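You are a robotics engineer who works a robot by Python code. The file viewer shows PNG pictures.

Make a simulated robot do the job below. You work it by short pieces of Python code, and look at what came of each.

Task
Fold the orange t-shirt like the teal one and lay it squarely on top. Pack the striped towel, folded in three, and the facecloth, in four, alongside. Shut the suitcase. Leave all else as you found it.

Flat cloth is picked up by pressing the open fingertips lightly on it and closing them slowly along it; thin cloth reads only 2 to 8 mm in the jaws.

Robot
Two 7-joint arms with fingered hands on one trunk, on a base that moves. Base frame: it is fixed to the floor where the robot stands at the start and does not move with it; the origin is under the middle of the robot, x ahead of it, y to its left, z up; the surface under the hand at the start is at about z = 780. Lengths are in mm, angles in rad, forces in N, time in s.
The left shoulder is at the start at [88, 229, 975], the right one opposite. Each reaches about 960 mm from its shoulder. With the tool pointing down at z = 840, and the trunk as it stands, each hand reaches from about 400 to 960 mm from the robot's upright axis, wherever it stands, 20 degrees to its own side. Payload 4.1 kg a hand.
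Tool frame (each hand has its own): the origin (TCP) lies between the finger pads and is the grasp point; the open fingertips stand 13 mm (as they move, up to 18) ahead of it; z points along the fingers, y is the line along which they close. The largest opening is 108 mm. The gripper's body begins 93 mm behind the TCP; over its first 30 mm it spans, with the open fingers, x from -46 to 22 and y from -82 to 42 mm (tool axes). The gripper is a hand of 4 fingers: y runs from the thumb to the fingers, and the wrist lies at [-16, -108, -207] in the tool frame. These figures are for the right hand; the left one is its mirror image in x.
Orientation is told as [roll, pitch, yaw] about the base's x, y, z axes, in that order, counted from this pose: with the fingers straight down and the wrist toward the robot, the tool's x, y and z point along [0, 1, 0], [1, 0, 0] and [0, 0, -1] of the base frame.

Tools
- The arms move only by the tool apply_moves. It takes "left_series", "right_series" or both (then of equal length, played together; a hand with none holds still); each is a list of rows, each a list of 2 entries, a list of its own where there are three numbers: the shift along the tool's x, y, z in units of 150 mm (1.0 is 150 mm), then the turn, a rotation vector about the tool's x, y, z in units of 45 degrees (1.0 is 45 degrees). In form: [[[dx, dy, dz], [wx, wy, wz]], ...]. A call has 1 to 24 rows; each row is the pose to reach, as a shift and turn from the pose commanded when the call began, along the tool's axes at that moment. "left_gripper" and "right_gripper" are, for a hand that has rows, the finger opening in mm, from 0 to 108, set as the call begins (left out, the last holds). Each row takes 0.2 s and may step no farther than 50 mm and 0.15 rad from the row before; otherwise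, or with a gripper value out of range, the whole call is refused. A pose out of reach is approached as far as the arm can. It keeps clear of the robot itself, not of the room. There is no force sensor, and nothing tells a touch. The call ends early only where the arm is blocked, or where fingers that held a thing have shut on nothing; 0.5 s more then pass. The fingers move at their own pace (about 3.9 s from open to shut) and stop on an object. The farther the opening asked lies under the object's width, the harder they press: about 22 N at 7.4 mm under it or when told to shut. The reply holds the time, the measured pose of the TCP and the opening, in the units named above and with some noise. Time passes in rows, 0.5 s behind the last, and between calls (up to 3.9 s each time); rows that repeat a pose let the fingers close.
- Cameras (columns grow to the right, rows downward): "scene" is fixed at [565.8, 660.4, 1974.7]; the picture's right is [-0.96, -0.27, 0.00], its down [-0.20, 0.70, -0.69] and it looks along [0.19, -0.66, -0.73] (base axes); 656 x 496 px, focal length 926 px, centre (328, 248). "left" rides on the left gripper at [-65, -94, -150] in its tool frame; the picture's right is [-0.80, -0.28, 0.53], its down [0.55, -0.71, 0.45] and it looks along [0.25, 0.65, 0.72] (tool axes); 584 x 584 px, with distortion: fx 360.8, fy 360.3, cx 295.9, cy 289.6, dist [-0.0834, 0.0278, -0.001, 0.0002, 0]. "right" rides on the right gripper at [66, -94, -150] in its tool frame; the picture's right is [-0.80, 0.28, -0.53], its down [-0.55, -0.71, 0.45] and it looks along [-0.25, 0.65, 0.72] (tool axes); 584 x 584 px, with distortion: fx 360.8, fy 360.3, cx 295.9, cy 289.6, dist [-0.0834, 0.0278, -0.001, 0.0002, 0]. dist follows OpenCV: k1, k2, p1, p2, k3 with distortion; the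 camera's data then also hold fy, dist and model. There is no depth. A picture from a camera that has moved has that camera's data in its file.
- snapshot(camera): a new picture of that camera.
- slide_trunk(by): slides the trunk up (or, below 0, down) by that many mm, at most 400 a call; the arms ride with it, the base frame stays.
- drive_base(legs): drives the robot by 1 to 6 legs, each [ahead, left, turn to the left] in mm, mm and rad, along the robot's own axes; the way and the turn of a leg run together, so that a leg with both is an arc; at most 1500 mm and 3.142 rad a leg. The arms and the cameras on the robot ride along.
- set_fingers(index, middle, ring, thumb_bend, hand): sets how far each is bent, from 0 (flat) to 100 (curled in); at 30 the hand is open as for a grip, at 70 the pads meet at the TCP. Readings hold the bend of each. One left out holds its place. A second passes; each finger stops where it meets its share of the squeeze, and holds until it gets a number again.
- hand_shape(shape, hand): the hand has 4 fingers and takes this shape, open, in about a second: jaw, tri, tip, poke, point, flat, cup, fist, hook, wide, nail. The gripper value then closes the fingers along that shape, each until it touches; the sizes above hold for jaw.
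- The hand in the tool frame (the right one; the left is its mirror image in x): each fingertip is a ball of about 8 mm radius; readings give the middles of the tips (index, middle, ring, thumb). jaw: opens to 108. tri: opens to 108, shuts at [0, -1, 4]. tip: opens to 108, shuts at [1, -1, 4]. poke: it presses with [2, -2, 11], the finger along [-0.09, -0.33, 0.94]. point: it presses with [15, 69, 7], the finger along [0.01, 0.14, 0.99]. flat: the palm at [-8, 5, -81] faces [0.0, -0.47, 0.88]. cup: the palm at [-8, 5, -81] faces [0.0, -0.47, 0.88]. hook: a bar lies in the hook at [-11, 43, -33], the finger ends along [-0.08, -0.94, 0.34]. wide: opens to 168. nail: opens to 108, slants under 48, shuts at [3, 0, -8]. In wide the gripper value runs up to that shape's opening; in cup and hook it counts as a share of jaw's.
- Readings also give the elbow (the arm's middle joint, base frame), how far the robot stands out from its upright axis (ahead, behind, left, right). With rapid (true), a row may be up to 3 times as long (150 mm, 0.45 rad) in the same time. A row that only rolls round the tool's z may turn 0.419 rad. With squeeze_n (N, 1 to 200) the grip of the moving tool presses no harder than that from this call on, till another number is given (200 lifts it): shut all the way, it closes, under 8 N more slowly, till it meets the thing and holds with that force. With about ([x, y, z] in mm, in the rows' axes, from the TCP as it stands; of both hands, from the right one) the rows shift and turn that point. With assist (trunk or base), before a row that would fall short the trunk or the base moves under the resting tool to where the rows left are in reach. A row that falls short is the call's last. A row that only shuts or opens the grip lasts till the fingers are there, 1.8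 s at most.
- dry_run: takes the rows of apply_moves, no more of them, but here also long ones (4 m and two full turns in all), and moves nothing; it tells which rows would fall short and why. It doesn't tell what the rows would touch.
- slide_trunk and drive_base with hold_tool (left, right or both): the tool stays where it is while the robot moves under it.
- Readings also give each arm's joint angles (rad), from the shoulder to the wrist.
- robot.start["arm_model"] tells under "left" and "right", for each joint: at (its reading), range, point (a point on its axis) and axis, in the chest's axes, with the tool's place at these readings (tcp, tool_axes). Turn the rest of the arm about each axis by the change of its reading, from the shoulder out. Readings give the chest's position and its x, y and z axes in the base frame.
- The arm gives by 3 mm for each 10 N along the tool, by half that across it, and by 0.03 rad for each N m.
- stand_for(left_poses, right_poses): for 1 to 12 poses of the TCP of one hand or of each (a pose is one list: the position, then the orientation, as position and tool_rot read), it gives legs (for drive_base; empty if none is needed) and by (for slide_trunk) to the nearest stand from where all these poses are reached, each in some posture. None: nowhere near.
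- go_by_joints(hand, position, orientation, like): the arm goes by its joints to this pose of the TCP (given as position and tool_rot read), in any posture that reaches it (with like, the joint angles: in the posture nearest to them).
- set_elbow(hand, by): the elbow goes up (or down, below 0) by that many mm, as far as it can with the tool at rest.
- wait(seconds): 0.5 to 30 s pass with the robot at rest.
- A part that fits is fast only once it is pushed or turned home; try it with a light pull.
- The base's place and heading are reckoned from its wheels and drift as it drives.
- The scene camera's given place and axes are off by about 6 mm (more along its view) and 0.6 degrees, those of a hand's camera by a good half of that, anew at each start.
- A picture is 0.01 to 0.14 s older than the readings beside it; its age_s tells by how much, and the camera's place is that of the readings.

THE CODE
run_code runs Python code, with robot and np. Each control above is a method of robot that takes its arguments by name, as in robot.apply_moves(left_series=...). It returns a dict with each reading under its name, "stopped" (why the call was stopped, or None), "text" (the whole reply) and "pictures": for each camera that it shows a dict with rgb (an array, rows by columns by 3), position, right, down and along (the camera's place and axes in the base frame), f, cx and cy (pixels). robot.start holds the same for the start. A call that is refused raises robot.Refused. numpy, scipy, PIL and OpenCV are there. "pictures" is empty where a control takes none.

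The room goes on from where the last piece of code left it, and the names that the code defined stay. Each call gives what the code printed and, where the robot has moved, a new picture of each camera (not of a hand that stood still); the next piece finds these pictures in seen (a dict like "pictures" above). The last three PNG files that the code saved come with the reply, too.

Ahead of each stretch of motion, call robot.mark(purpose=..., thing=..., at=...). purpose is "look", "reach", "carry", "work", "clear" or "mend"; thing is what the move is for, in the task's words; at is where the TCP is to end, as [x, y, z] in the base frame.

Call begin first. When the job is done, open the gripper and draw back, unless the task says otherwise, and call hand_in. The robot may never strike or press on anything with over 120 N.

Request:
begin()

```text
The code runs in /workdir/runs/start0.
t: 0.0
left_position: [628.7, 169.3, 1207.5]
left_tool_rot: [0.002, 0.002, 0.0]
left_width: 107.6
left_shape: jaw
left_bend: [30.0, 30.0, 30.0, 30.0]
left_fingertips: [[-9.1, 61.2, 4.0], [9.7, 61.9, 4.1], [27.7, 62.6, -0.1], [7.2, -61.6, 1.9]]
left_joint angles: [2.176, 1.033, -1.223, 1.491, 1.672, -1.707, 0.962]
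left_elbow: [332.0, 399.0, 1218.0]
right_position: [595.7, -368.2, 1216.6]
right_tool_rot: [0.002, 0.002, -0.002]
right_width: 107.9
right_shape: jaw
right_bend: [30.0, 30.0, 30.0, 30.0]
right_fingertips: [[8.6, 60.3, 4.0], [-10.8, 62.1, 3.8], [-28.2, 62.2, 0.0], [-6.8, -61.3, 1.6]]
right_joint angles: [2.159, 1.361, -1.246, 1.475, 1.726, -1.721, 0.63]
right_elbow: [260.0, -497.0, 1190.0]
trunk travel left (down, up): [-449.0, 491.0]
robot x, y, heading: [2.3, -1.5, -0.0]
stands out: [710.0, 290.0, 470.0, 570.0]
chest position: [3.6, -0.7, 941.9]
chest axes: [[1.0, 0.0, -0.0038], [0.0, 1.0, 0.0007], [0.0038, -0.0007, 1.0]]
at 0 s; pictures: scene, right, left
```

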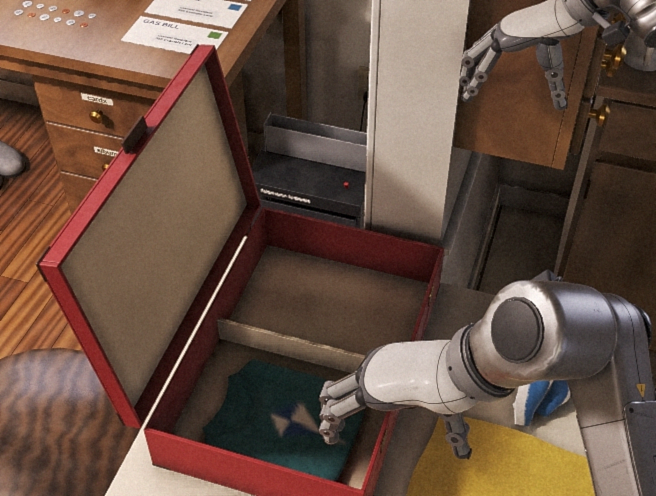

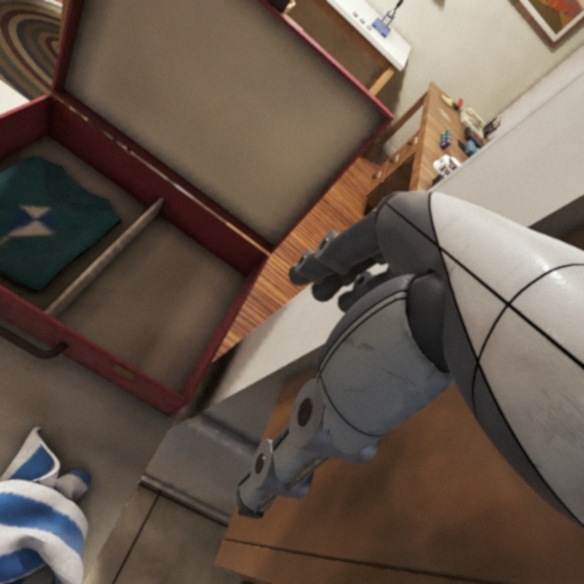

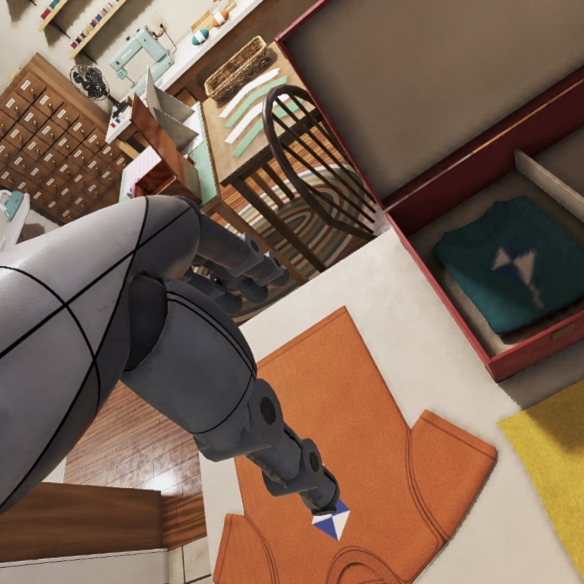

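```python
import numpy as np, cv2, json
from PIL import Image
st=robot.start
print(st.keys())
for k,v in st['pictures'].items():
    print(k,{a:(b if a!='rgb' else b.shape) for a,b in v.items()})
print(json.dumps(st['arm_model'],default=str)[:3000])
for k,v in st['pictures'].items():
    im=Image.fromarray(v['rgb']); im.resize((im.width*2,im.height*2),Image.LANCZOS).save(f's_{k}.png')
```

```text
dict_keys(['stopped', 'text', 't', 'left_position', 'left_tool_rot', 'left_width', 'left_shape', 'left_bend', 'left_fingertips', 'left_joint angles', 'left_elbow', 'right_position', 'right_tool_rot', 'right_width', 'right_shape', 'right_bend', 'right_fingertips', 'right_joint angles', 'right_elbow', 'trunk travel left (down, up)', 'robot x, y, heading', 'stands out', 'chest position', 'chest axes', 'pictures', 'arm_model'])
scene {'position': array([ 565.8,  660.4, 1974.7]), 'right': array([-0.9626, -0.2708,  0.    ]), 'down': array([-0.1967,  0.6992, -0.6873]), 'along': array([ 0.1861, -0.6616, -0.7264]), 'f': 925.5, 'cx': 328.0, 'cy': 248.0, 'age_s': 0.027, 'rgb': (496, 656, 3)}
right {'position': array([ 501.3, -302. , 1366.9]), 'right': array([ 0.2821, -0.7986,  0.5317]), 'down': array([-0.707 , -0.5477, -0.4475]), 'along': array([ 0.6486, -0.2496, -0.7191]), 'f': 360.8, 'cx': 295.9, 'cy': 289.6, 'fy': 360.3, 'dist': array([-0.0834,  0.0278, -0.001 ,  0.0002,  0.    ]), 'model': 'radial', 'age_s': 0.034, 'rgb': (584, 584, 3)}
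left {'position': array([ 535.9,  103.5, 1356.8]), 'right': array([-0.2839, -0.7975, -0.5325]), 'down': array([-0.7061,  0.5496, -0.4465]), 'along': array([ 0.6487,  0.2492, -0.7191]), 'f': 360.8, 'cx': 295.9, 'cy': 289.6, 'fy': 360.3, 'dist': array([-0.0834,  0.0278, -0.001 ,  0.0002,  0.    ]), 'model': 'radial', 'age_s': 0.055, 'rgb': (584, 584, 3)}
{"left": {"at": [2.17643, 1.03254, -1.22278, 1.49051, 1.67255, -1.70676, 0.96098], "range": [[-1.15192, 2.96706], [-0.40143, 2.56563], [-2.56563, 2.56563], [0.03491, 2.51327], [-2.86234, 2.86234], [-2.00713, 2.00713], [-3.00197, 3.00197]], "point": [[66.4, 166.3, 0.4], [84.2, 229.8, 33.1], [154.1, 288.9, 102.4], [327.4, 399.7, 277.1], [384.8, 332.2, 342.8], [510.1, 187.3, 476.7], [543.4, 187.3, 433.0]], "axis": [[0.0011, -0.9555, -0.2949], [-0.5723, -0.2424, 0.7834], [-0.609, -0.5142, -0.604], [0.7253, -0.0527, -0.6864], [-0.3689, 0.8121, -0.4521], [-0.6519, -0.5728, -0.497], [-0.6064, 0.0003, 0.7951]], "slides": [false, false, false, false, false, false, false], "tcp": [619.5, 171.0, 270.4], "tool_axes": [[0.0, 1.0, -0.0003], [1.0, 0.0, 0.0058], [0.0058, -0.0003, -1.0]]}, "right": {"at": [2.15915, 1.36066, -1.24669, 1.47568, 1.72596, -1.72037, 0.62971], "range": [[-1.15192, 2.96706], [-0.40143, 2.56563], [-2.56563, 2.56563], [0.03491, 2.51327], [-2.86234, 2.86234], [-2.00713, 2.00713], [-3.00197, 3.00197]], "point": [[66.4, -165.0, 0.7], [84.4, -228.6, 33.1], [130.8, -315.1, 92.7], [255.2, -496.3, 249.3], [324.0, -460.4, 327.6], [476.8, -382.5, 486.4], [510.2, -382.6, 442.7]], "axis": [[-0.0011, -0.9551, 0.2962], [0.558, -0.2464, -0.7924], [0.4042, -0.7533, 0.5189], [-0.7598, 0.0394, 0.649], [0.5454, 0.5819, 0.6032], [0.4671, -0.8086, 0.3578], [0.6069, -0.0011, -0.7948]], "slides": [false, false, false, false, false, false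, false], "tcp": [586.4, -366.5, 280.1], "tool_axes": [[0.0013, 1.0, -0.0004], [1.0, -0.0013, 0.0064], [0.0064, -0.0004, -1.0]]}}
at 0 s; pictures: s_scene.png, s_right.png, s_left.png
```

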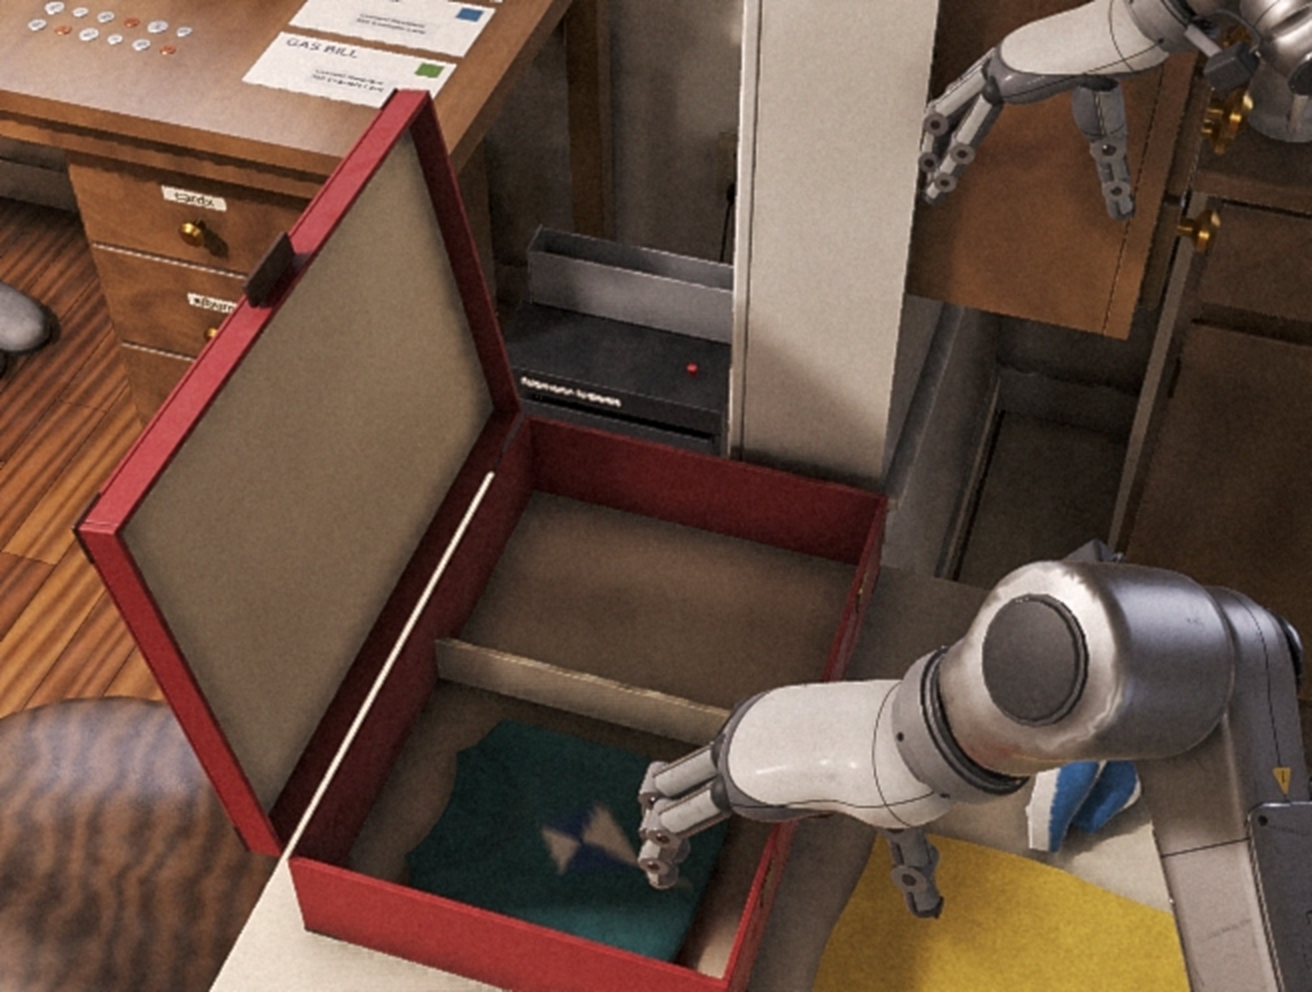

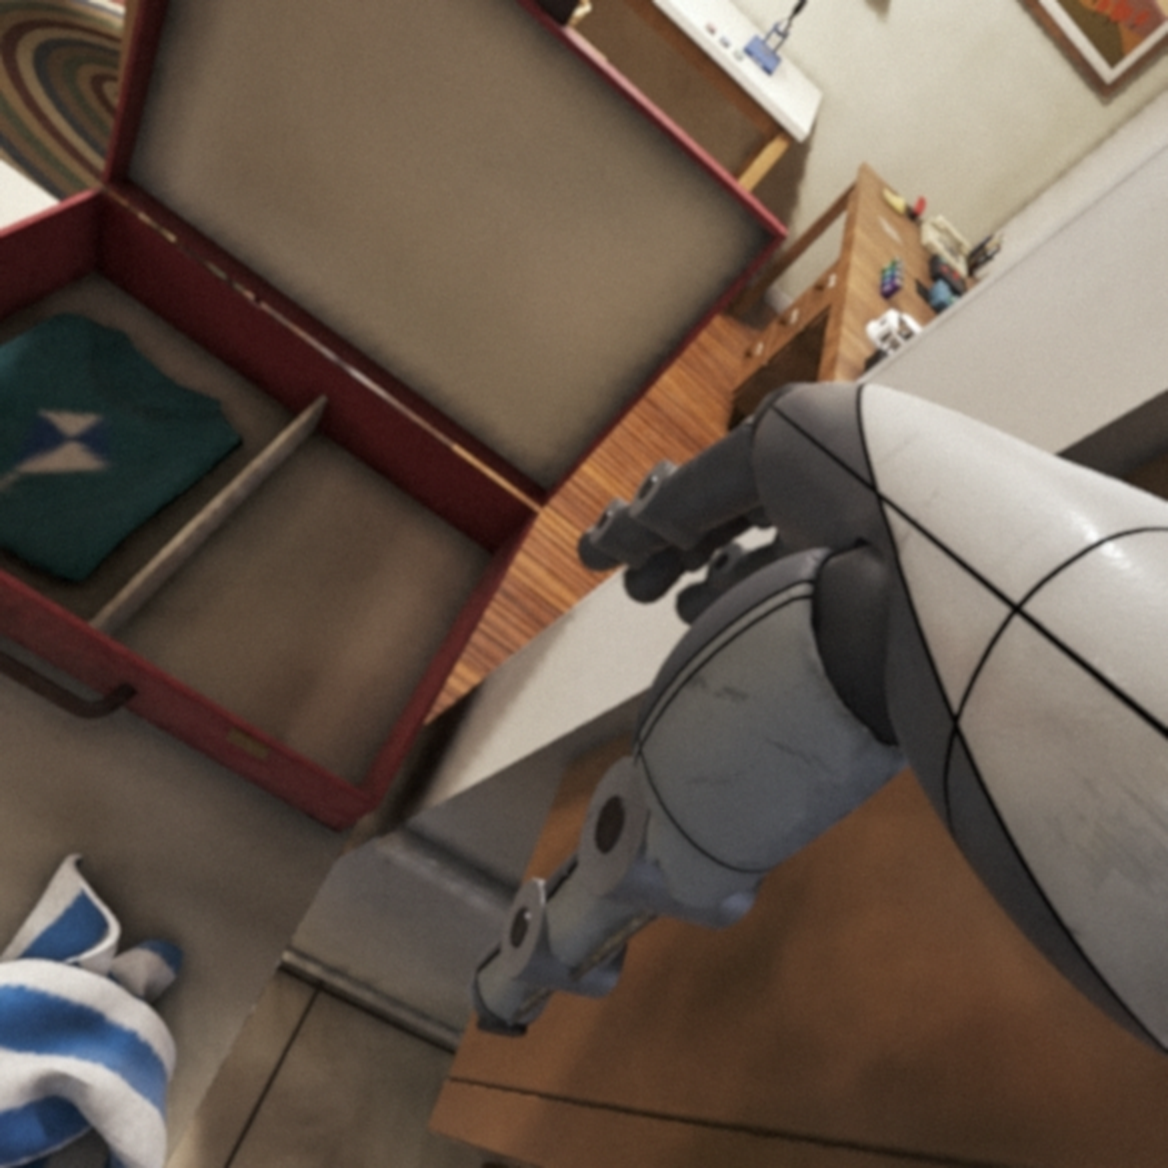

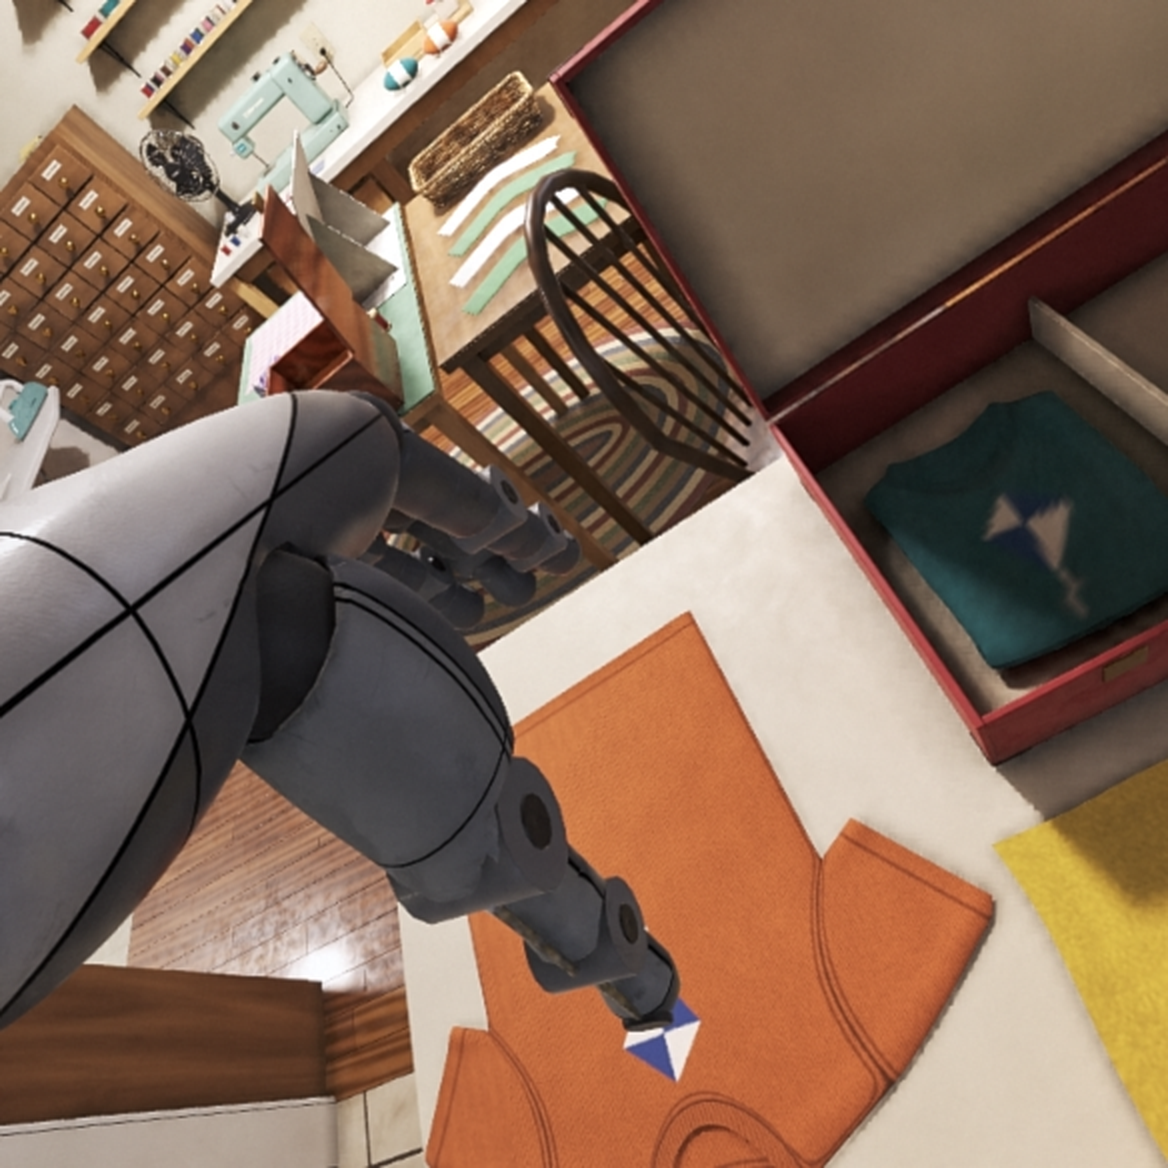

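```python
from scipy.spatial.transform import Rotation as Rot
from PIL import ImageDraw
def proj(c,P):
    P=np.asarray(P,float); d=P-c['position']
    x=d@c['right']; y=d@c['down']; z=d@c['along']
    z=np.where(z<1e-3,1e-3,z)
    x=x/z; y=y/z
    if 'dist' in c:
        k1,k2,p1,p2,k3=c['dist']; r2=x*x+y*y
        r2c=np.minimum(r2,4)
        s=1+k1*r2c+k2*r2c*r2c
        x,y=x*s+2*p1*x*y+p2*(r2+2*x*x), y*s+p1*(r2+2*y*y)+2*p2*x*y
    return np.stack([c['cx']+c['f']*x, c['cy']+c.get('fy',c['f'])*y],-1)
def ray(c,u,v):
    if 'dist' in c:
        K=np.array([[c['f'],0,c['cx']],[0,c['fy'],c['cy']],[0,0,1.]])
        p=cv2.undistortPointsIter(np.array([[[u,v]]],float),K,np.array(c['dist'],float),None,None,(cv2.TERM_CRITERIA_COUNT,50,0))[0,0]
    else: p=[(u-c['cx'])/c['f'],(v-c['cy'])/c['f']]
    d=c['along']+p[0]*c['right']+p[1]*c['down']
    return d/np.linalg.norm(d)
def bp(c,u,v,z):
    d=ray(c,u,v); return c['position']+d*(z-c['position'][2])/d[2]
def tri(obs):
    A=np.zeros((3,3));b=np.zeros(3)
    for c,u,v in obs:
        d=ray(c,u,v); M=np.eye(3)-np.outer(d,d); A+=M; b+=M@c['position']
    P=np.linalg.solve(A,b)
    return P,[np.linalg.norm(np.cross(P-c['position'],ray(c,u,v))) for c,u,v in obs]
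def ortho(c,z,xr,yr,s=1.0,name=None,grid=50,gamma=1.0,marks=()):
    # image up = +x, image left = +y
    xs=np.arange(xr[1],xr[0],-1/s); ys=np.arange(yr[1],yr[0],-1/s)
    X,Y=np.meshgrid(xs,ys,indexing='ij')
    uv=proj(c,np.stack([X,Y,np.full_like(X,z)],-1)).astype(np.float32)
    im=cv2.remap(c['rgb'],uv[...,0],uv[...,1],cv2.INTER_CUBIC)
    if gamma!=1: im=(255*(im/255.)**gamma).astype(np.uint8)
    if name:
        I=Image.fromarray(im).convert('RGBA'); ov=Image.new('RGBA',I.size,(0,0,0,0)); D=ImageDraw.Draw(ov)
        if grid:
            for x in range(int(np.ceil(xr[0]/grid)*grid),int(xr[1])+1,grid):
                r=(xr[1]-x)*s; D.line([(0,r),(I.width,r)],fill=(0,255,255,70)); D.text((2,r),str(x),fill=(0,255,0,255))
            for y in range(int(np.ceil(yr[0]/grid)*grid),int(yr[1])+1,grid):
                q=(yr[1]-y)*s; D.line([(q,0),(q,I.height)],fill=(0,255,255,70)); D.text((q+2,2),str(y),fill=(0,255,0,255))
        for m in marks:
            r=(xr[1]-m[0])*s;q=(yr[1]-m[1])*s; D.ellipse([q-3,r-3,q+3,r+3],outline=(255,0,255,255))
        Image.alpha_composite(I,ov).convert('RGB').save(name)
    return im
P0=st['pictures']
ortho(P0['left'],780,(250,1150),(-300,900),1.0,'o1.png')
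ortho(P0['right'],780,(250,1150),(-500,500),1.0,'o2.png')
ortho(P0['scene'],780,(250,1150),(-500,500),1.0,'o3.png')
```

```text
at 0 s; pictures: o1.png, o2.png, o3.png
```

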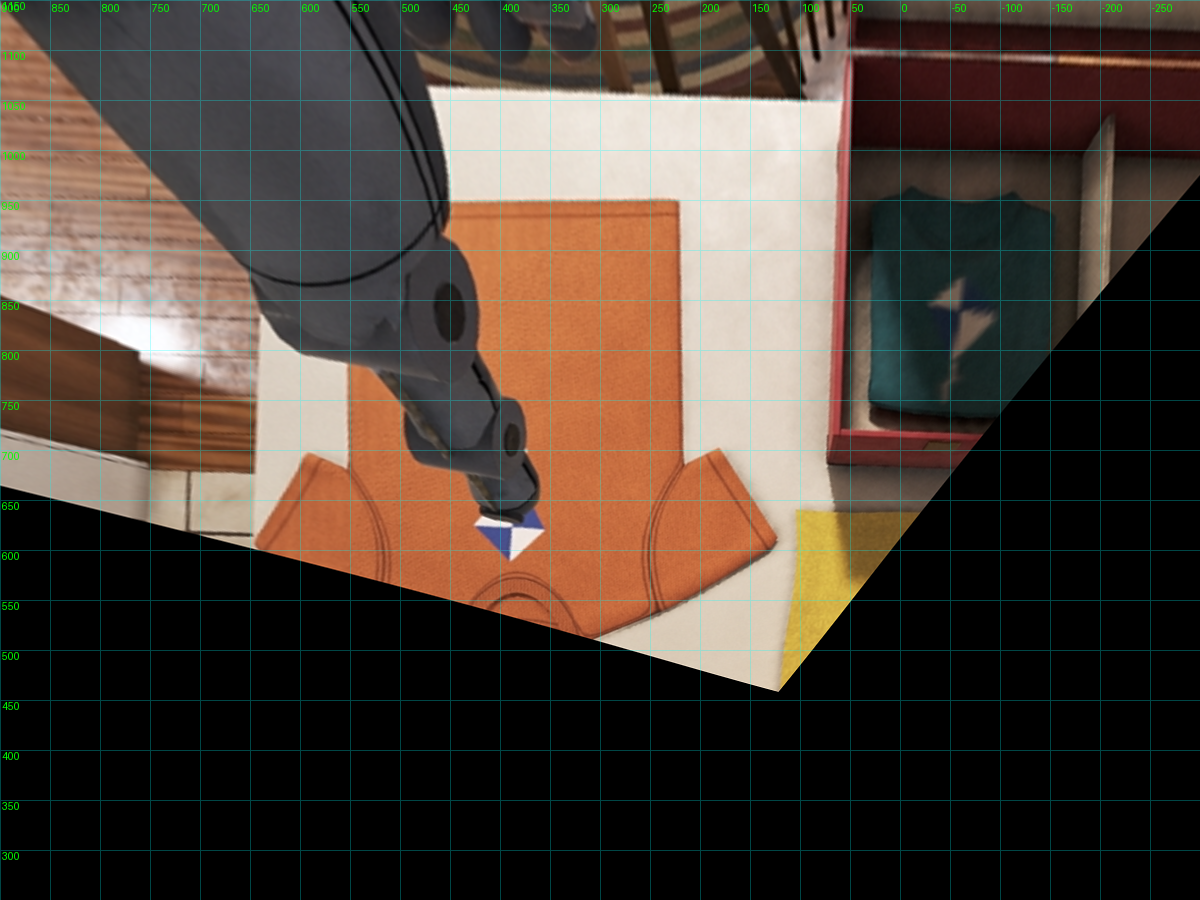

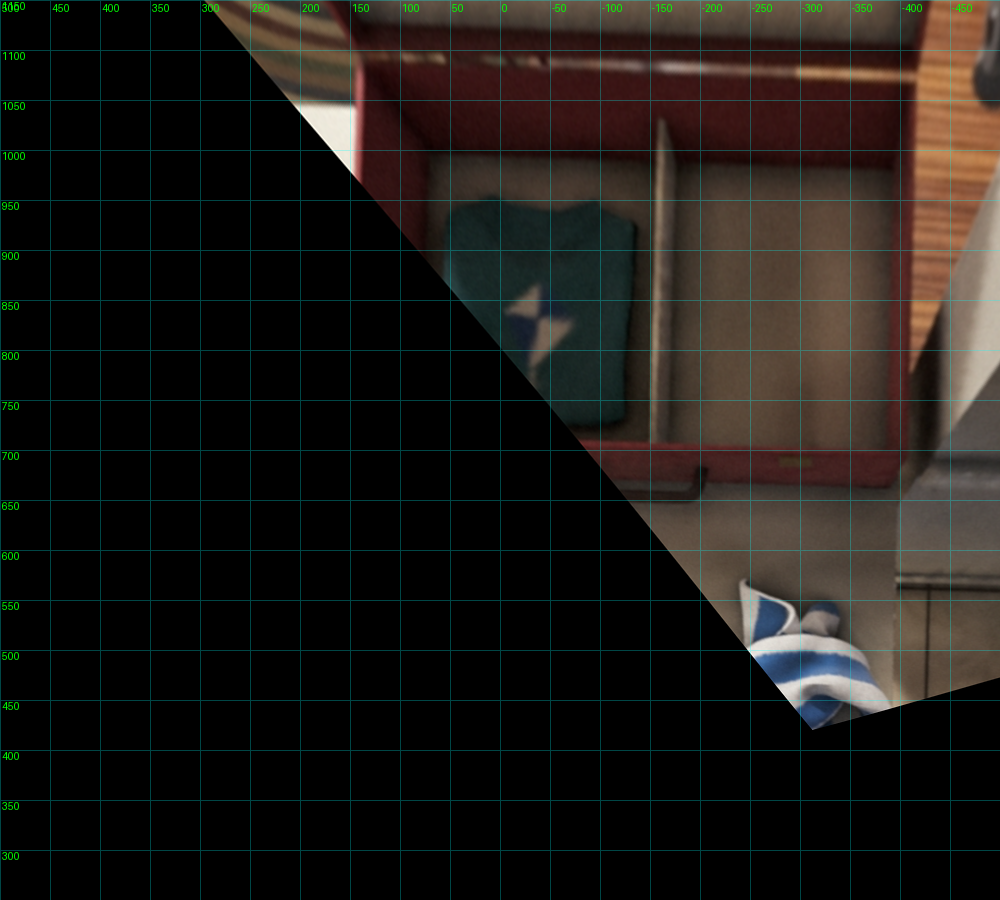

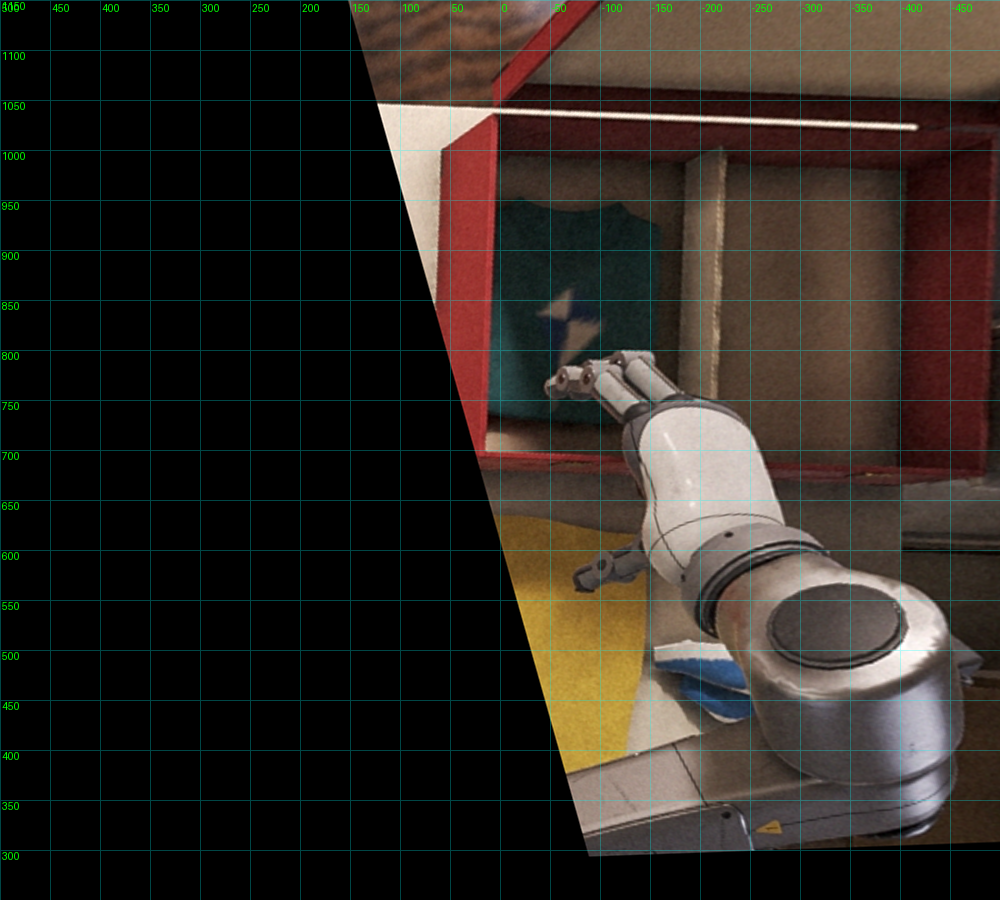

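```python
S,Rr,L=P0['scene'],P0['right'],P0['left']
def T(name,*obs):
    P,e=tri([(c,u/2-0.25,v/2-0.25) for c,u,v in obs]); print(name,P.round(0),np.round(e,1)); return P
T('brown corner',(S,1130,338),(Rr,432,1128))
T('case FR top',(S,886,497),(Rr,372,800))
T('case BR top',(S,524,415),(Rr,538,510))
T('case BL top',(S,290,858),(Rr,104,188),(L,772,425))
T('case FL top',(S,732,985),(L,980,725))
T('lid top R',(S,428,93),(Rr,786,233))
T('lid top L',(S,100,532),(L,556,80))
T('divider back top',(S,440,640),(Rr,324,398),(L,1032,298))
T('kite centre',(S,582,843),(Rr,72,438),(L,1026,523))
T('teal shoulder R',(S,508,719),(Rr,220,402),(L,1048,391))
T('teal shoulder L',(Rr,72,314),(L,888,464))
T('teal FL',(S,678,960),(L,994,668))
T('yellow?',(S,303,928),(L,803,484))
def crop(c,box,s,name,gamma=1.0):
    im=c['rgb'][box[1]:box[3],box[0]:box[2]]
    im=(255*(im/255.)**gamma).astype(np.uint8)
    Image.fromarray(im).resize((int(im.shape[1]*s),int(im.shape[0]*s)),Image.BICUBIC).save(name)
crop(L,(400,160,584,380),5,'c1.png',0.55)
crop(L,(280,470,500,584),5,'c2.png',1)
crop(S,(180,320,400,496),5,'c3.png',0.55)
```

```text
brown corner [ 506. -434. 1051.] [0.1 0.1]
case FR top [ 665. -384.  882.] [1.5 1.5]
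case BR top [ 979. -396.  879.] [2.4 2.4]
case BL top [994.  61. 882.] [1.4 2.1 1.8]
case FL top [682.  72. 882.] [2.3 2.3]
lid top R [1039. -402. 1190.] [0. 0.]
lid top L [1068.   57. 1188.] [0.5 0.5]
divider back top [ 977. -177.  841.] [0.5 3.2 2.8]
kite centre [821. -51. 807.] [1.5 3.2 2.9]
teal shoulder R [ 898. -121.  842.] [4.4 3.9 7.6]
teal shoulder L [895.   6. 856.] [10.3 10.3]
teal FL [727.  38. 835.] [1.6 1.6]
yellow? [1000.   61.  784.] [1.2 1.2]
at 0 s; pictures: c1.png, c2.png, c3.png
```

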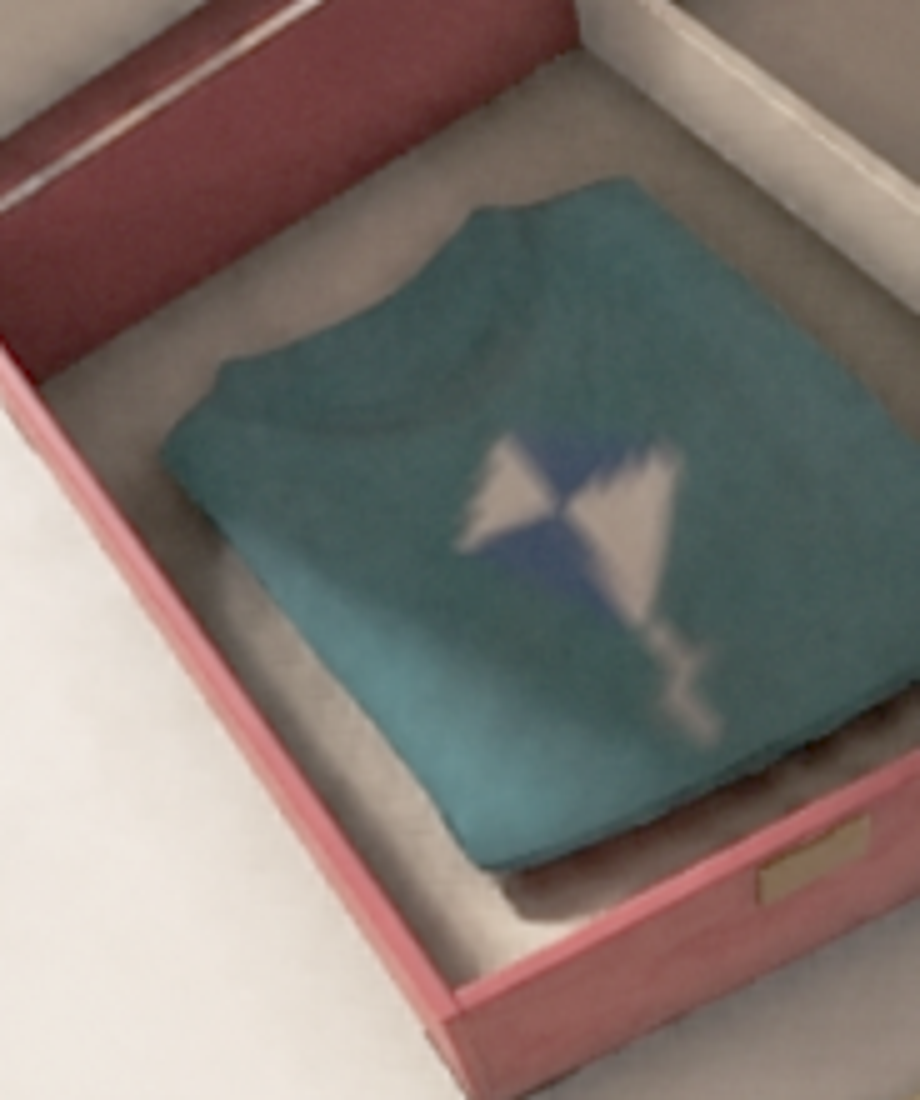

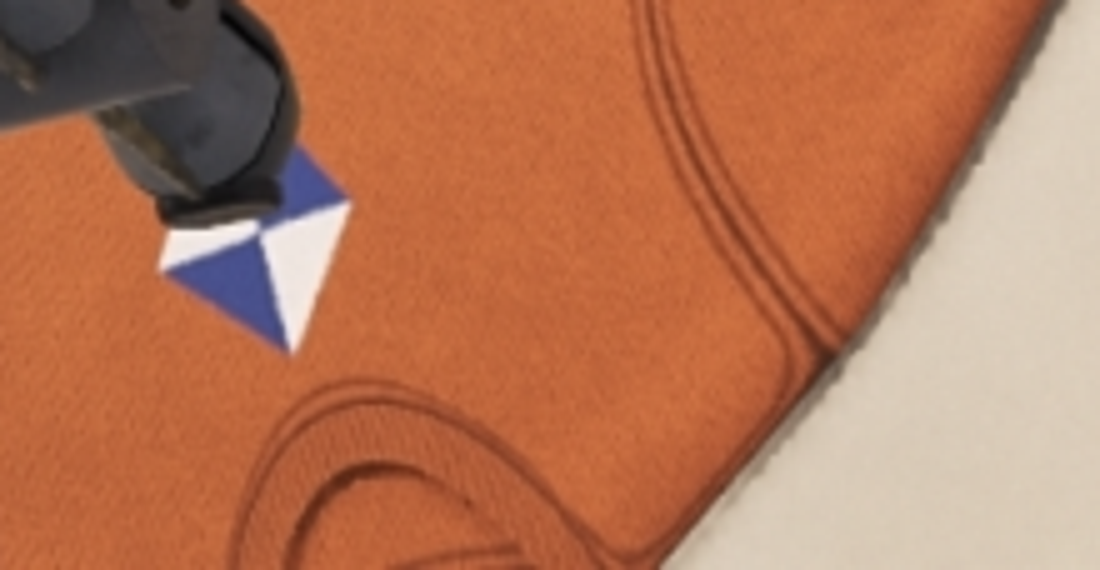

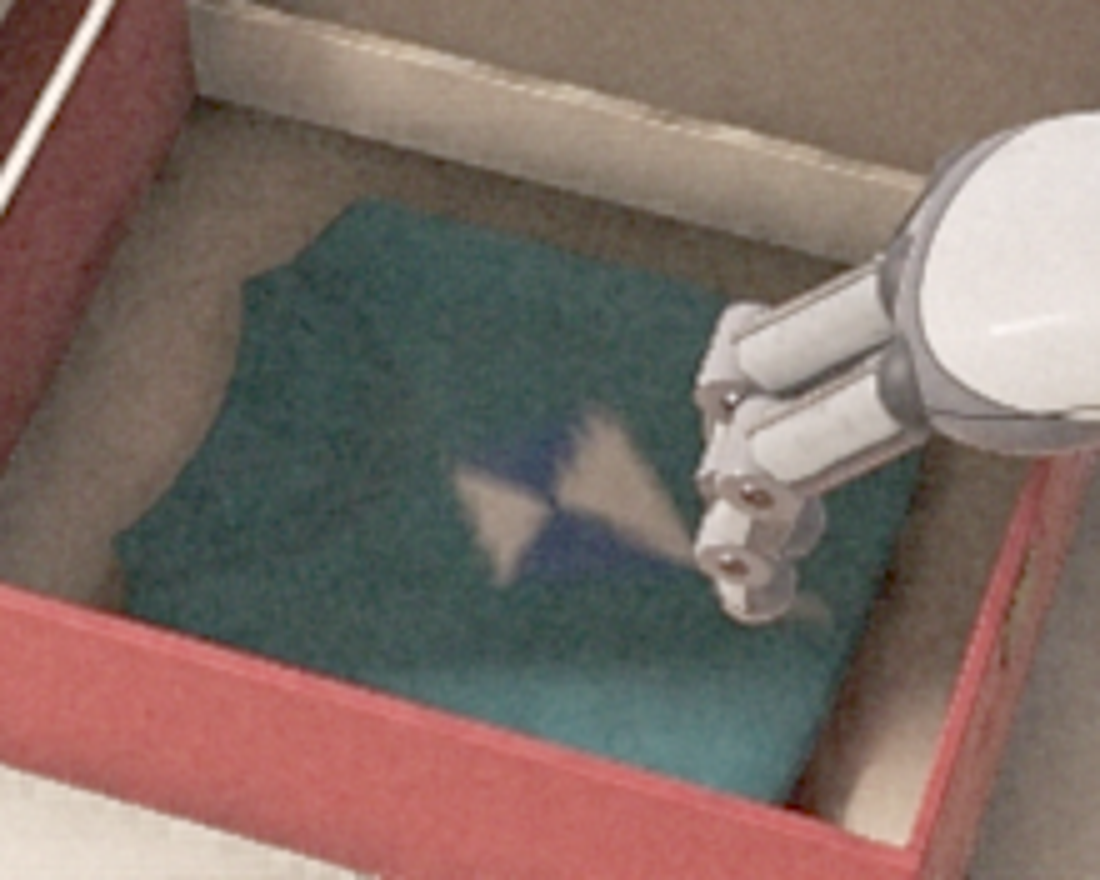

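```python
ortho(L,807,(680,1000),(-200,80),3.0,'o1.png',grid=20,gamma=0.55)
ortho(Rr,807,(680,1000),(-200,80),3.0,'o2.png',grid=20,gamma=0.55)
ortho(S,807,(680,1000),(-200,80),3.0,'o3.png',grid=20,gamma=0.55)
```

```text
at 0 s; pictures: o1.png, o2.png, o3.png
```

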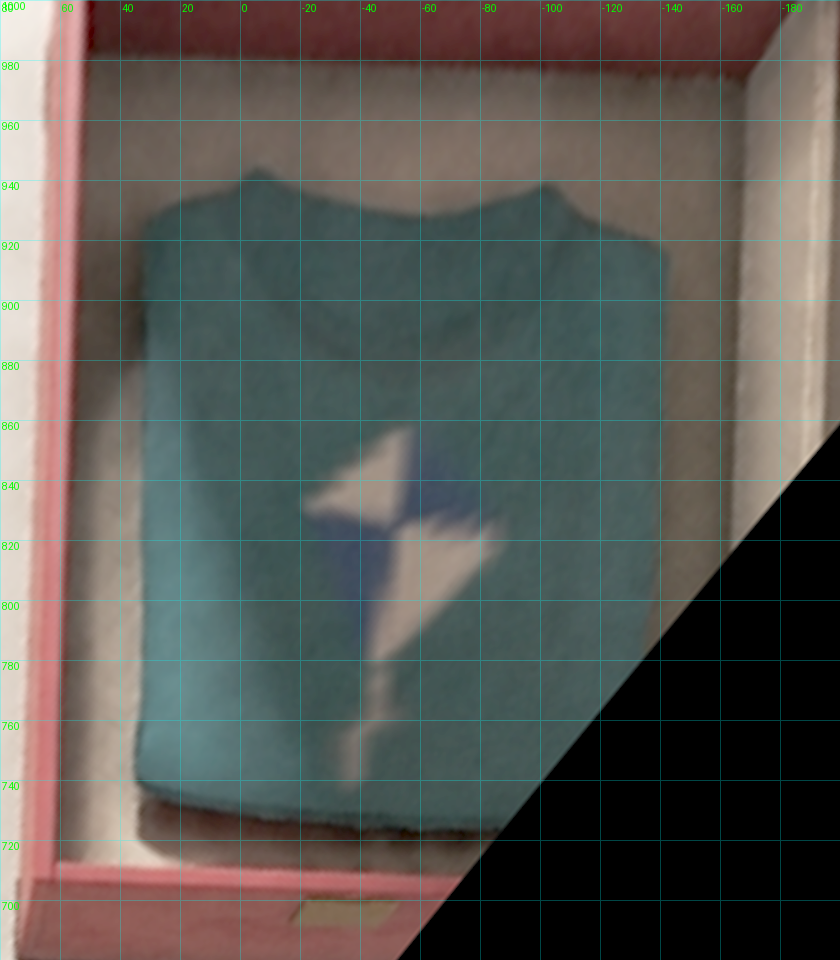

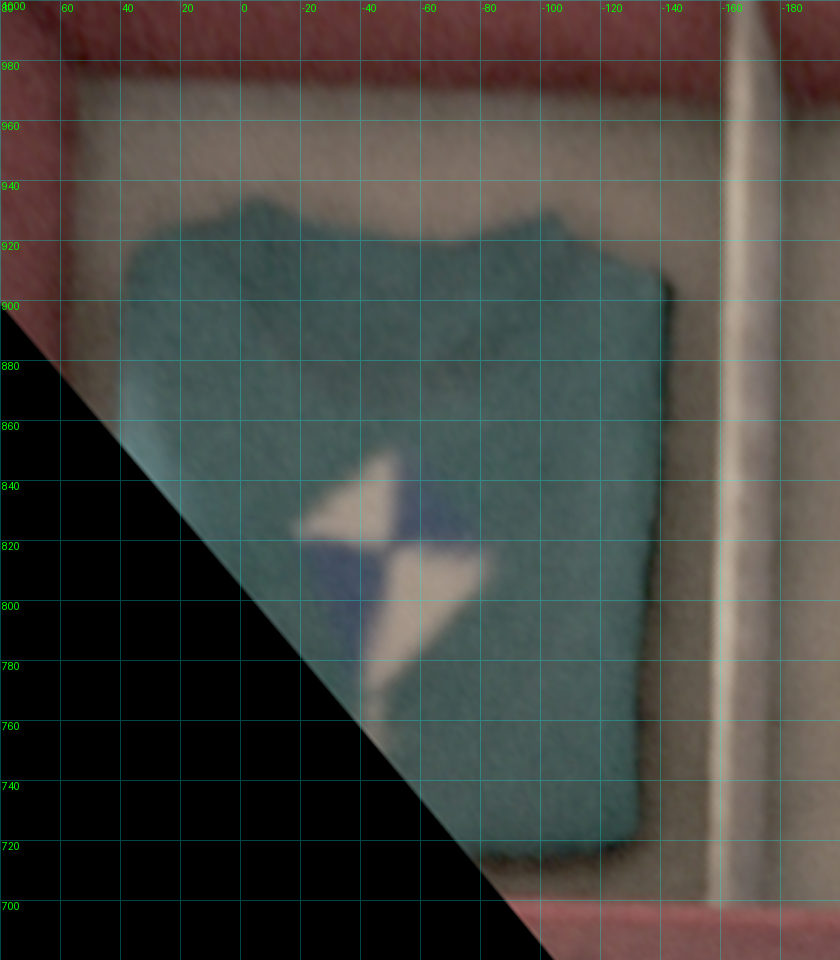

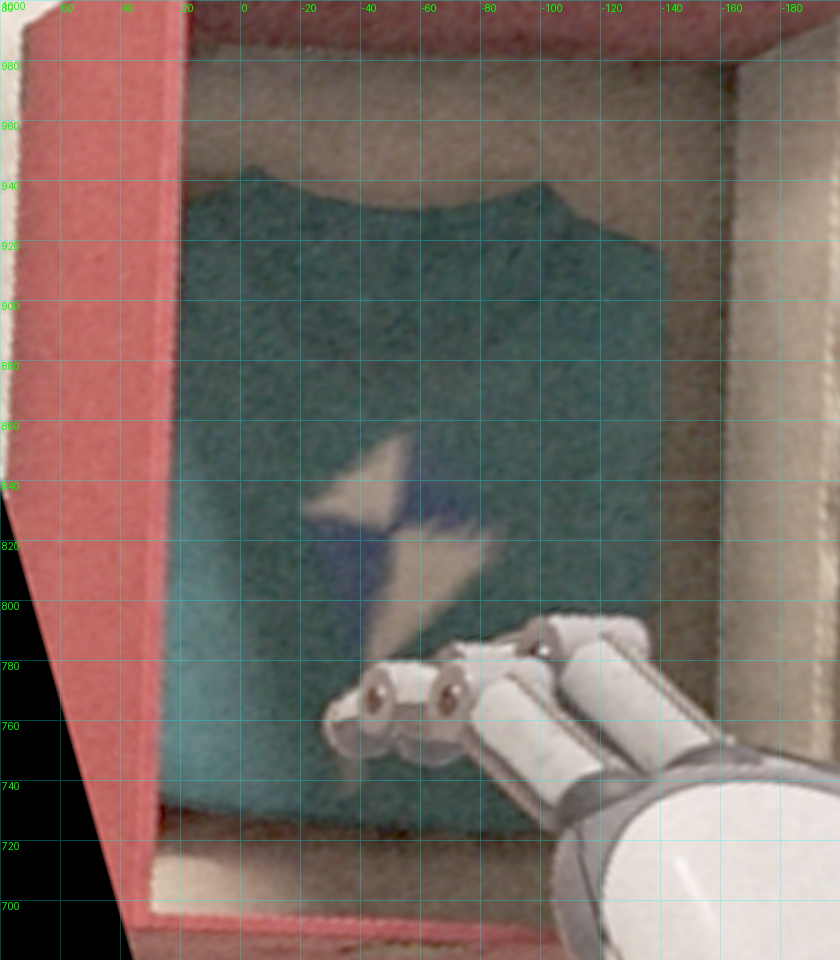

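```python
from scipy.spatial.transform import Slerp
from scipy.optimize import least_squares
R0=np.array([[0,1,0],[1,0,0],[0,0,-1.]]).T
def RM(rpy): return Rot.from_euler('xyz',rpy).as_matrix()@R0
def RPY(R): return Rot.from_matrix(R@R0.T).as_euler('xyz')
def rx(a): return Rot.from_euler('x',a,degrees=True).as_matrix()
def ry(a): return Rot.from_euler('y',a,degrees=True).as_matrix()
def rz(a): return Rot.from_euler('z',a,degrees=True).as_matrix()
last=st
CMD={h:(np.array(st[h+'_position'],float),RM(st[h+'_tool_rot'])) for h in('left','right')}
def sync(r,hands=('left','right')):
    global last; last=r
    for h in hands: CMD[h]=(np.array(r[h+'_position'],float),RM(r[h+'_tool_rot']))
def rows(h,poses):
    p0,Ra=CMD[h]; out=[]
    for p,R in poses:
        out.append([(Ra.T@(np.asarray(p)-p0)/150).tolist(),(Rot.from_matrix(Ra.T@R).as_rotvec()/(np.pi/4)).tolist()])
    return out
def show(r):
    print('t',r['t'],'stopped:',r['stopped'],'base',r['robot x, y, heading'],'chest',r['chest position'])
    for h in('left','right'):
        print(' ',h,r[h+'_position'],np.round(r[h+'_tool_rot'],3).tolist(),'w',r[h+'_width'],'err',(np.array(r[h+'_position'])-CMD[h][0]).round(1),'elbow',r[h+'_elbow'],'q',np.round(r[h+'_joint angles'],2).tolist())
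def play(left=None,right=None,lg=None,rg=None,quiet=False,**kw):
    global last
    a={}
    if left is not None: a['left_series']=rows('left',left)
    if right is not None: a['right_series']=rows('right',right)
    if lg is not None: a['left_gripper']=lg
    if rg is not None: a['right_gripper']=rg
    r=robot.apply_moves(**a,**kw); last=r
    for h,s in(('left',left),('right',right)):
        if s is not None: CMD[h]=(np.array(s[-1][0],float),s[-1][1])
    if not quiet or r['stopped']: show(r)
    if r['stopped']: print(r['text'][:600])
    return r
def dry(left=None,right=None):
    a={}
    if left is not None: a['left_series']=rows('left',left)
    if right is not None: a['right_series']=rows('right',right)
    r=robot.dry_run(**a); print(r['text'][:900]); return r
def ease(t,k=0.5): return (1-k)*t+k*(0.5-0.5*np.cos(np.pi*t))
def line(a,b,n,k=0.5):
    sl=Slerp([0,1],Rot.from_matrix([a[1],b[1]]))
    return [(np.asarray(a[0])+(np.asarray(b[0])-a[0])*s,sl(min(s,1)).as_matrix()) for s in [ease(i/n,k) for i in range(1,n+1)]]
from scipy.interpolate import PchipInterpolator
def spline(keys,n,ts=None,k=0.4):
    # keys: list of (p,R) incl. start
    P=np.array([q[0] for q in keys],float); Rs=Rot.from_matrix([q[1] for q in keys])
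    if ts is None:
        d=[max(np.linalg.norm(P[i+1]-P[i])/45,(Rs[i].inv()*Rs[i+1]).magnitude()/0.135,1e-3) for i in range(len(P)-1)]
        ts=np.r_[0,np.cumsum(d)]
    ts=np.array(ts,float)/ts[-1]
    f=PchipInterpolator(ts,P); sl=Slerp(ts,Rs)
    return [(f(s),sl(min(s,1)).as_matrix()) for s in [ease(i/n,k) for i in range(1,n+1)]]
def steps(h,poses):
    a=[CMD[h]]+list(poses)
    return round(max(np.linalg.norm(a[i+1][0]-a[i][0]) for i in range(len(poses))),1),round(max(Rot.from_matrix(a[i][1].T@a[i+1][1]).magnitude() for i in range(len(poses))),3)
AM=st['arm_model']
def fk(h,q,full=False):
    m=AM[h]; R=np.eye(3); t=np.zeros(3); pts=[]
    for i in range(7):
        ax=np.array(m['axis'][i]); p=np.array(m['point'][i]); pts.append(R@p+t)
        Ri=Rot.from_rotvec(ax/np.linalg.norm(ax)*(q[i]-m['at'][i])).as_matrix()
        t=t+R@(p-Ri@p); R=R@Ri
    out=(R@np.array(m['tcp'])+t,R@np.array(m['tool_axes']).T)
    return out+(pts,) if full else out
def ik(h,p,R,stand,q0=None):
    x,y,hd,cz=stand; Rc=rz(np.degrees(hd)); c=np.array([x,y,cz])
    pl=Rc.T@(np.asarray(p)-c); Rl=Rc.T@R
    m=AM[h]; lo,hi=np.array(m['range']).T
    q0=np.array(m['at'] if q0 is None else q0)
    def res(q):
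        a,B=fk(h,q); return np.r_[a-pl,300*Rot.from_matrix(Rl.T@B).as_rotvec(),0.3*(q-q0)]
    s=least_squares(res,np.clip(q0,lo+0.06,hi-0.06),bounds=(lo+0.05,hi-0.05),max_nfev=60)
    pts=fk(h,s.x,True)[2]
    return np.linalg.norm(s.fun[:6]),s.x,[Rc@a+c for a in pts]
for h in('left','right'):
    a,B,pts=fk(h,AM[h]['at'],True); print(h,np.linalg.norm(pts[3]-pts[1]),np.linalg.norm(pts[5]-pts[3]))
def P6(p,R): return [float(v) for v in p]+[float(v) for v in RPY(R)]
RL=rz(-90)@R0; RRt=rz(90)@R0
for tilt in (0,20):
  for yy in (298,472):
    r=robot.stand_for(left_poses=[P6([925,yy,792],ry(-tilt)@RL),P6([925,500 if yy>400 else 150,1150],ry(-tilt)@RL),P6([925,200 if yy>400 else 498,792],ry(-tilt)@RL)],
      right_poses=[P6([555,yy,792],RRt),P6([555,500 if yy>400 else 150,1150],RRt),P6([555,200 if yy>400 else 498,792],RRt)])
    print(tilt,yy,r['text'][:300])
```

```text
left 384.1200984067353 343.9959447435391
right 384.1593028939948 343.9090141301911
0 298 legs: [[300.0, 225.0, 0.0], [0.0, 0.0, -0.262]]
by: 100.0
0 472 legs: [[300.0, 225.0, 0.0]]
by: 300.0
20 298 legs: [[300.0, 150.0, 0.0]]
by: 100.0
20 472 legs: [[300.0, 225.0, 0.0]]
by: 300.0
at 0 s; pictures: scene
```

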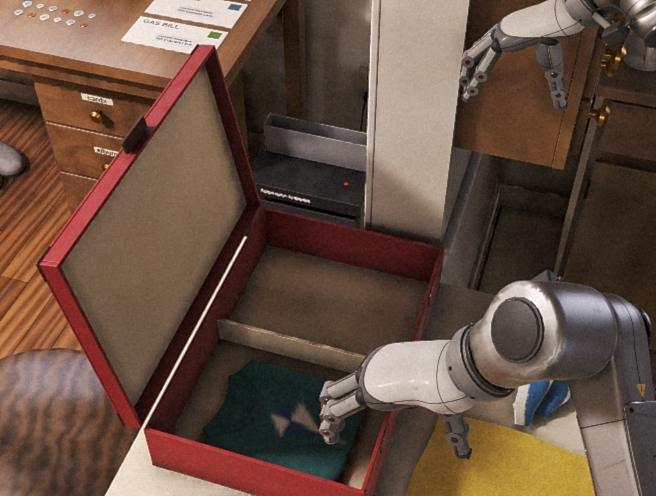

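```python
Lp=line(CMD['left'],(np.array([640,440,1170.]),ry(-10)@RL),14,0.3)
Rp=line(CMD['right'],(np.array([500,-40,1150.]),RRt),14,0.3)
print(steps('left',Lp),steps('right',Rp))
r=dry(Lp,Rp)
```

```text
(np.float64(22.8), 0.132) (np.float64(29.0), 0.131)
left hand would fall short: row 13, 14 (row 13: joint 6 at its end (1 is at the shoulder); short by 4.0 mm and 0.017 rad; the last pose is in reach with the trunk moved by 150.0 mm; with assist the robot looks for a place from which the rows are in reach)
left fingertips at the last pose, as now bent (base frame): [[631.0, 380.0, 1165.0], [649.0, 379.0, 1168.0], [666.0, 379.0, 1175.0], [646.0, 502.0, 1169.0]]
right fingertips at the last pose, as now bent (base frame): [[490.0, 22.0, 1146.0], [509.0, 23.0, 1146.0], [527.0, 23.0, 1150.0], [506.0, -100.0, 1149.0]]
at 0 s; pictures: scene
```

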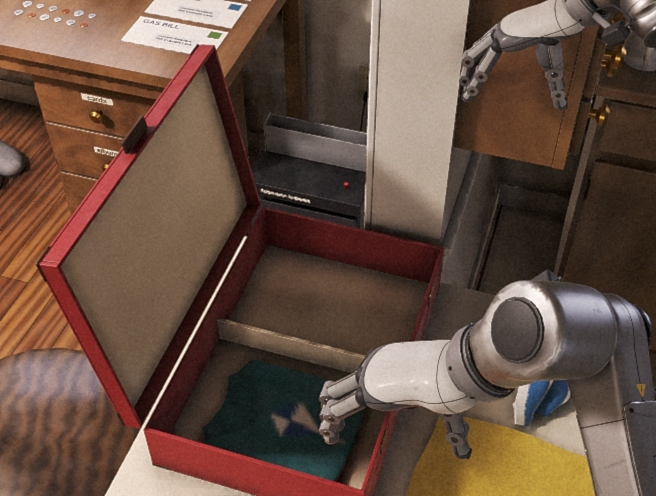

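```python
Lp=line(CMD['left'],(np.array([660,330,1120.]),ry(-10)@RL),14,0.3)
Rp=line(CMD['right'],(np.array([480,-90,1130.]),RRt),14,0.3)
r=dry(Lp,Rp)
if 'short' not in r['text']:
    robot.mark(purpose='reach',thing='orange t-shirt',at=[660,330,1120])
    r=play(Lp,Rp,lg=60,rg=60)
    P1=r['pictures']
    print(r['left_fingertips'],r['right_fingertips'])
    ortho(P1['left'],780,(150,1100),(-500,700),1.0,'o1.png')
    ortho(P1['right'],780,(150,1100),(-300,900),1.0,'o2.png')
```

```text
every row is in reach
left fingertips at the last pose, as now bent (base frame): [[651.0, 270.0, 1115.0], [669.0, 269.0, 1118.0], [686.0, 269.0, 1125.0], [666.0, 392.0, 1120.0]]
right fingertips at the last pose, as now bent (base frame): [[470.0, -28.0, 1126.0], [489.0, -27.0, 1126.0], [507.0, -27.0, 1130.0], [486.0, -150.0, 1129.0]]
t 4.2 stopped: None base [2.3, -1.5, -0.0] chest [3.9, 0.5, 942.7]
  left [658.8, 331.2, 1120.7] [0.175, 0.0, -1.571] w 59.4 err [-1.2  1.2  0.7] elbow [358.0, 458.0, 1126.0] q [1.8, 1.12, -0.84, 1.03, 2.13, -1.86, -0.95]
  right [478.9, -89.3, 1130.3] [-0.002, 0.0, 1.571] w 59.7 err [-1.1  0.7  0.3] elbow [340.0, -450.0, 1163.0] q [1.94, 1.13, -0.9, 1.76, 2.4, -1.46, -0.2]
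[[-8.2, 38.3, 3.3], [10.6, 37.3, 3.6], [26.7, 38.1, 0.4], [4.7, -38.4, 2.5]] [[8.7, 37.4, 4.3], [-10.0, 38.4, 4.4], [-27.4, 37.9, 0.9], [-4.2, -37.8, 2.6]]
Traceback (most recent call last):
  File "code7", line 10, in <module>
    ortho(P1['left'],780,(150,1100),(-500,700),1.0,'o1.png')
          ~~^^^^^^^^
KeyError: 'left'
at 4 s; pictures: scene, right, left
```

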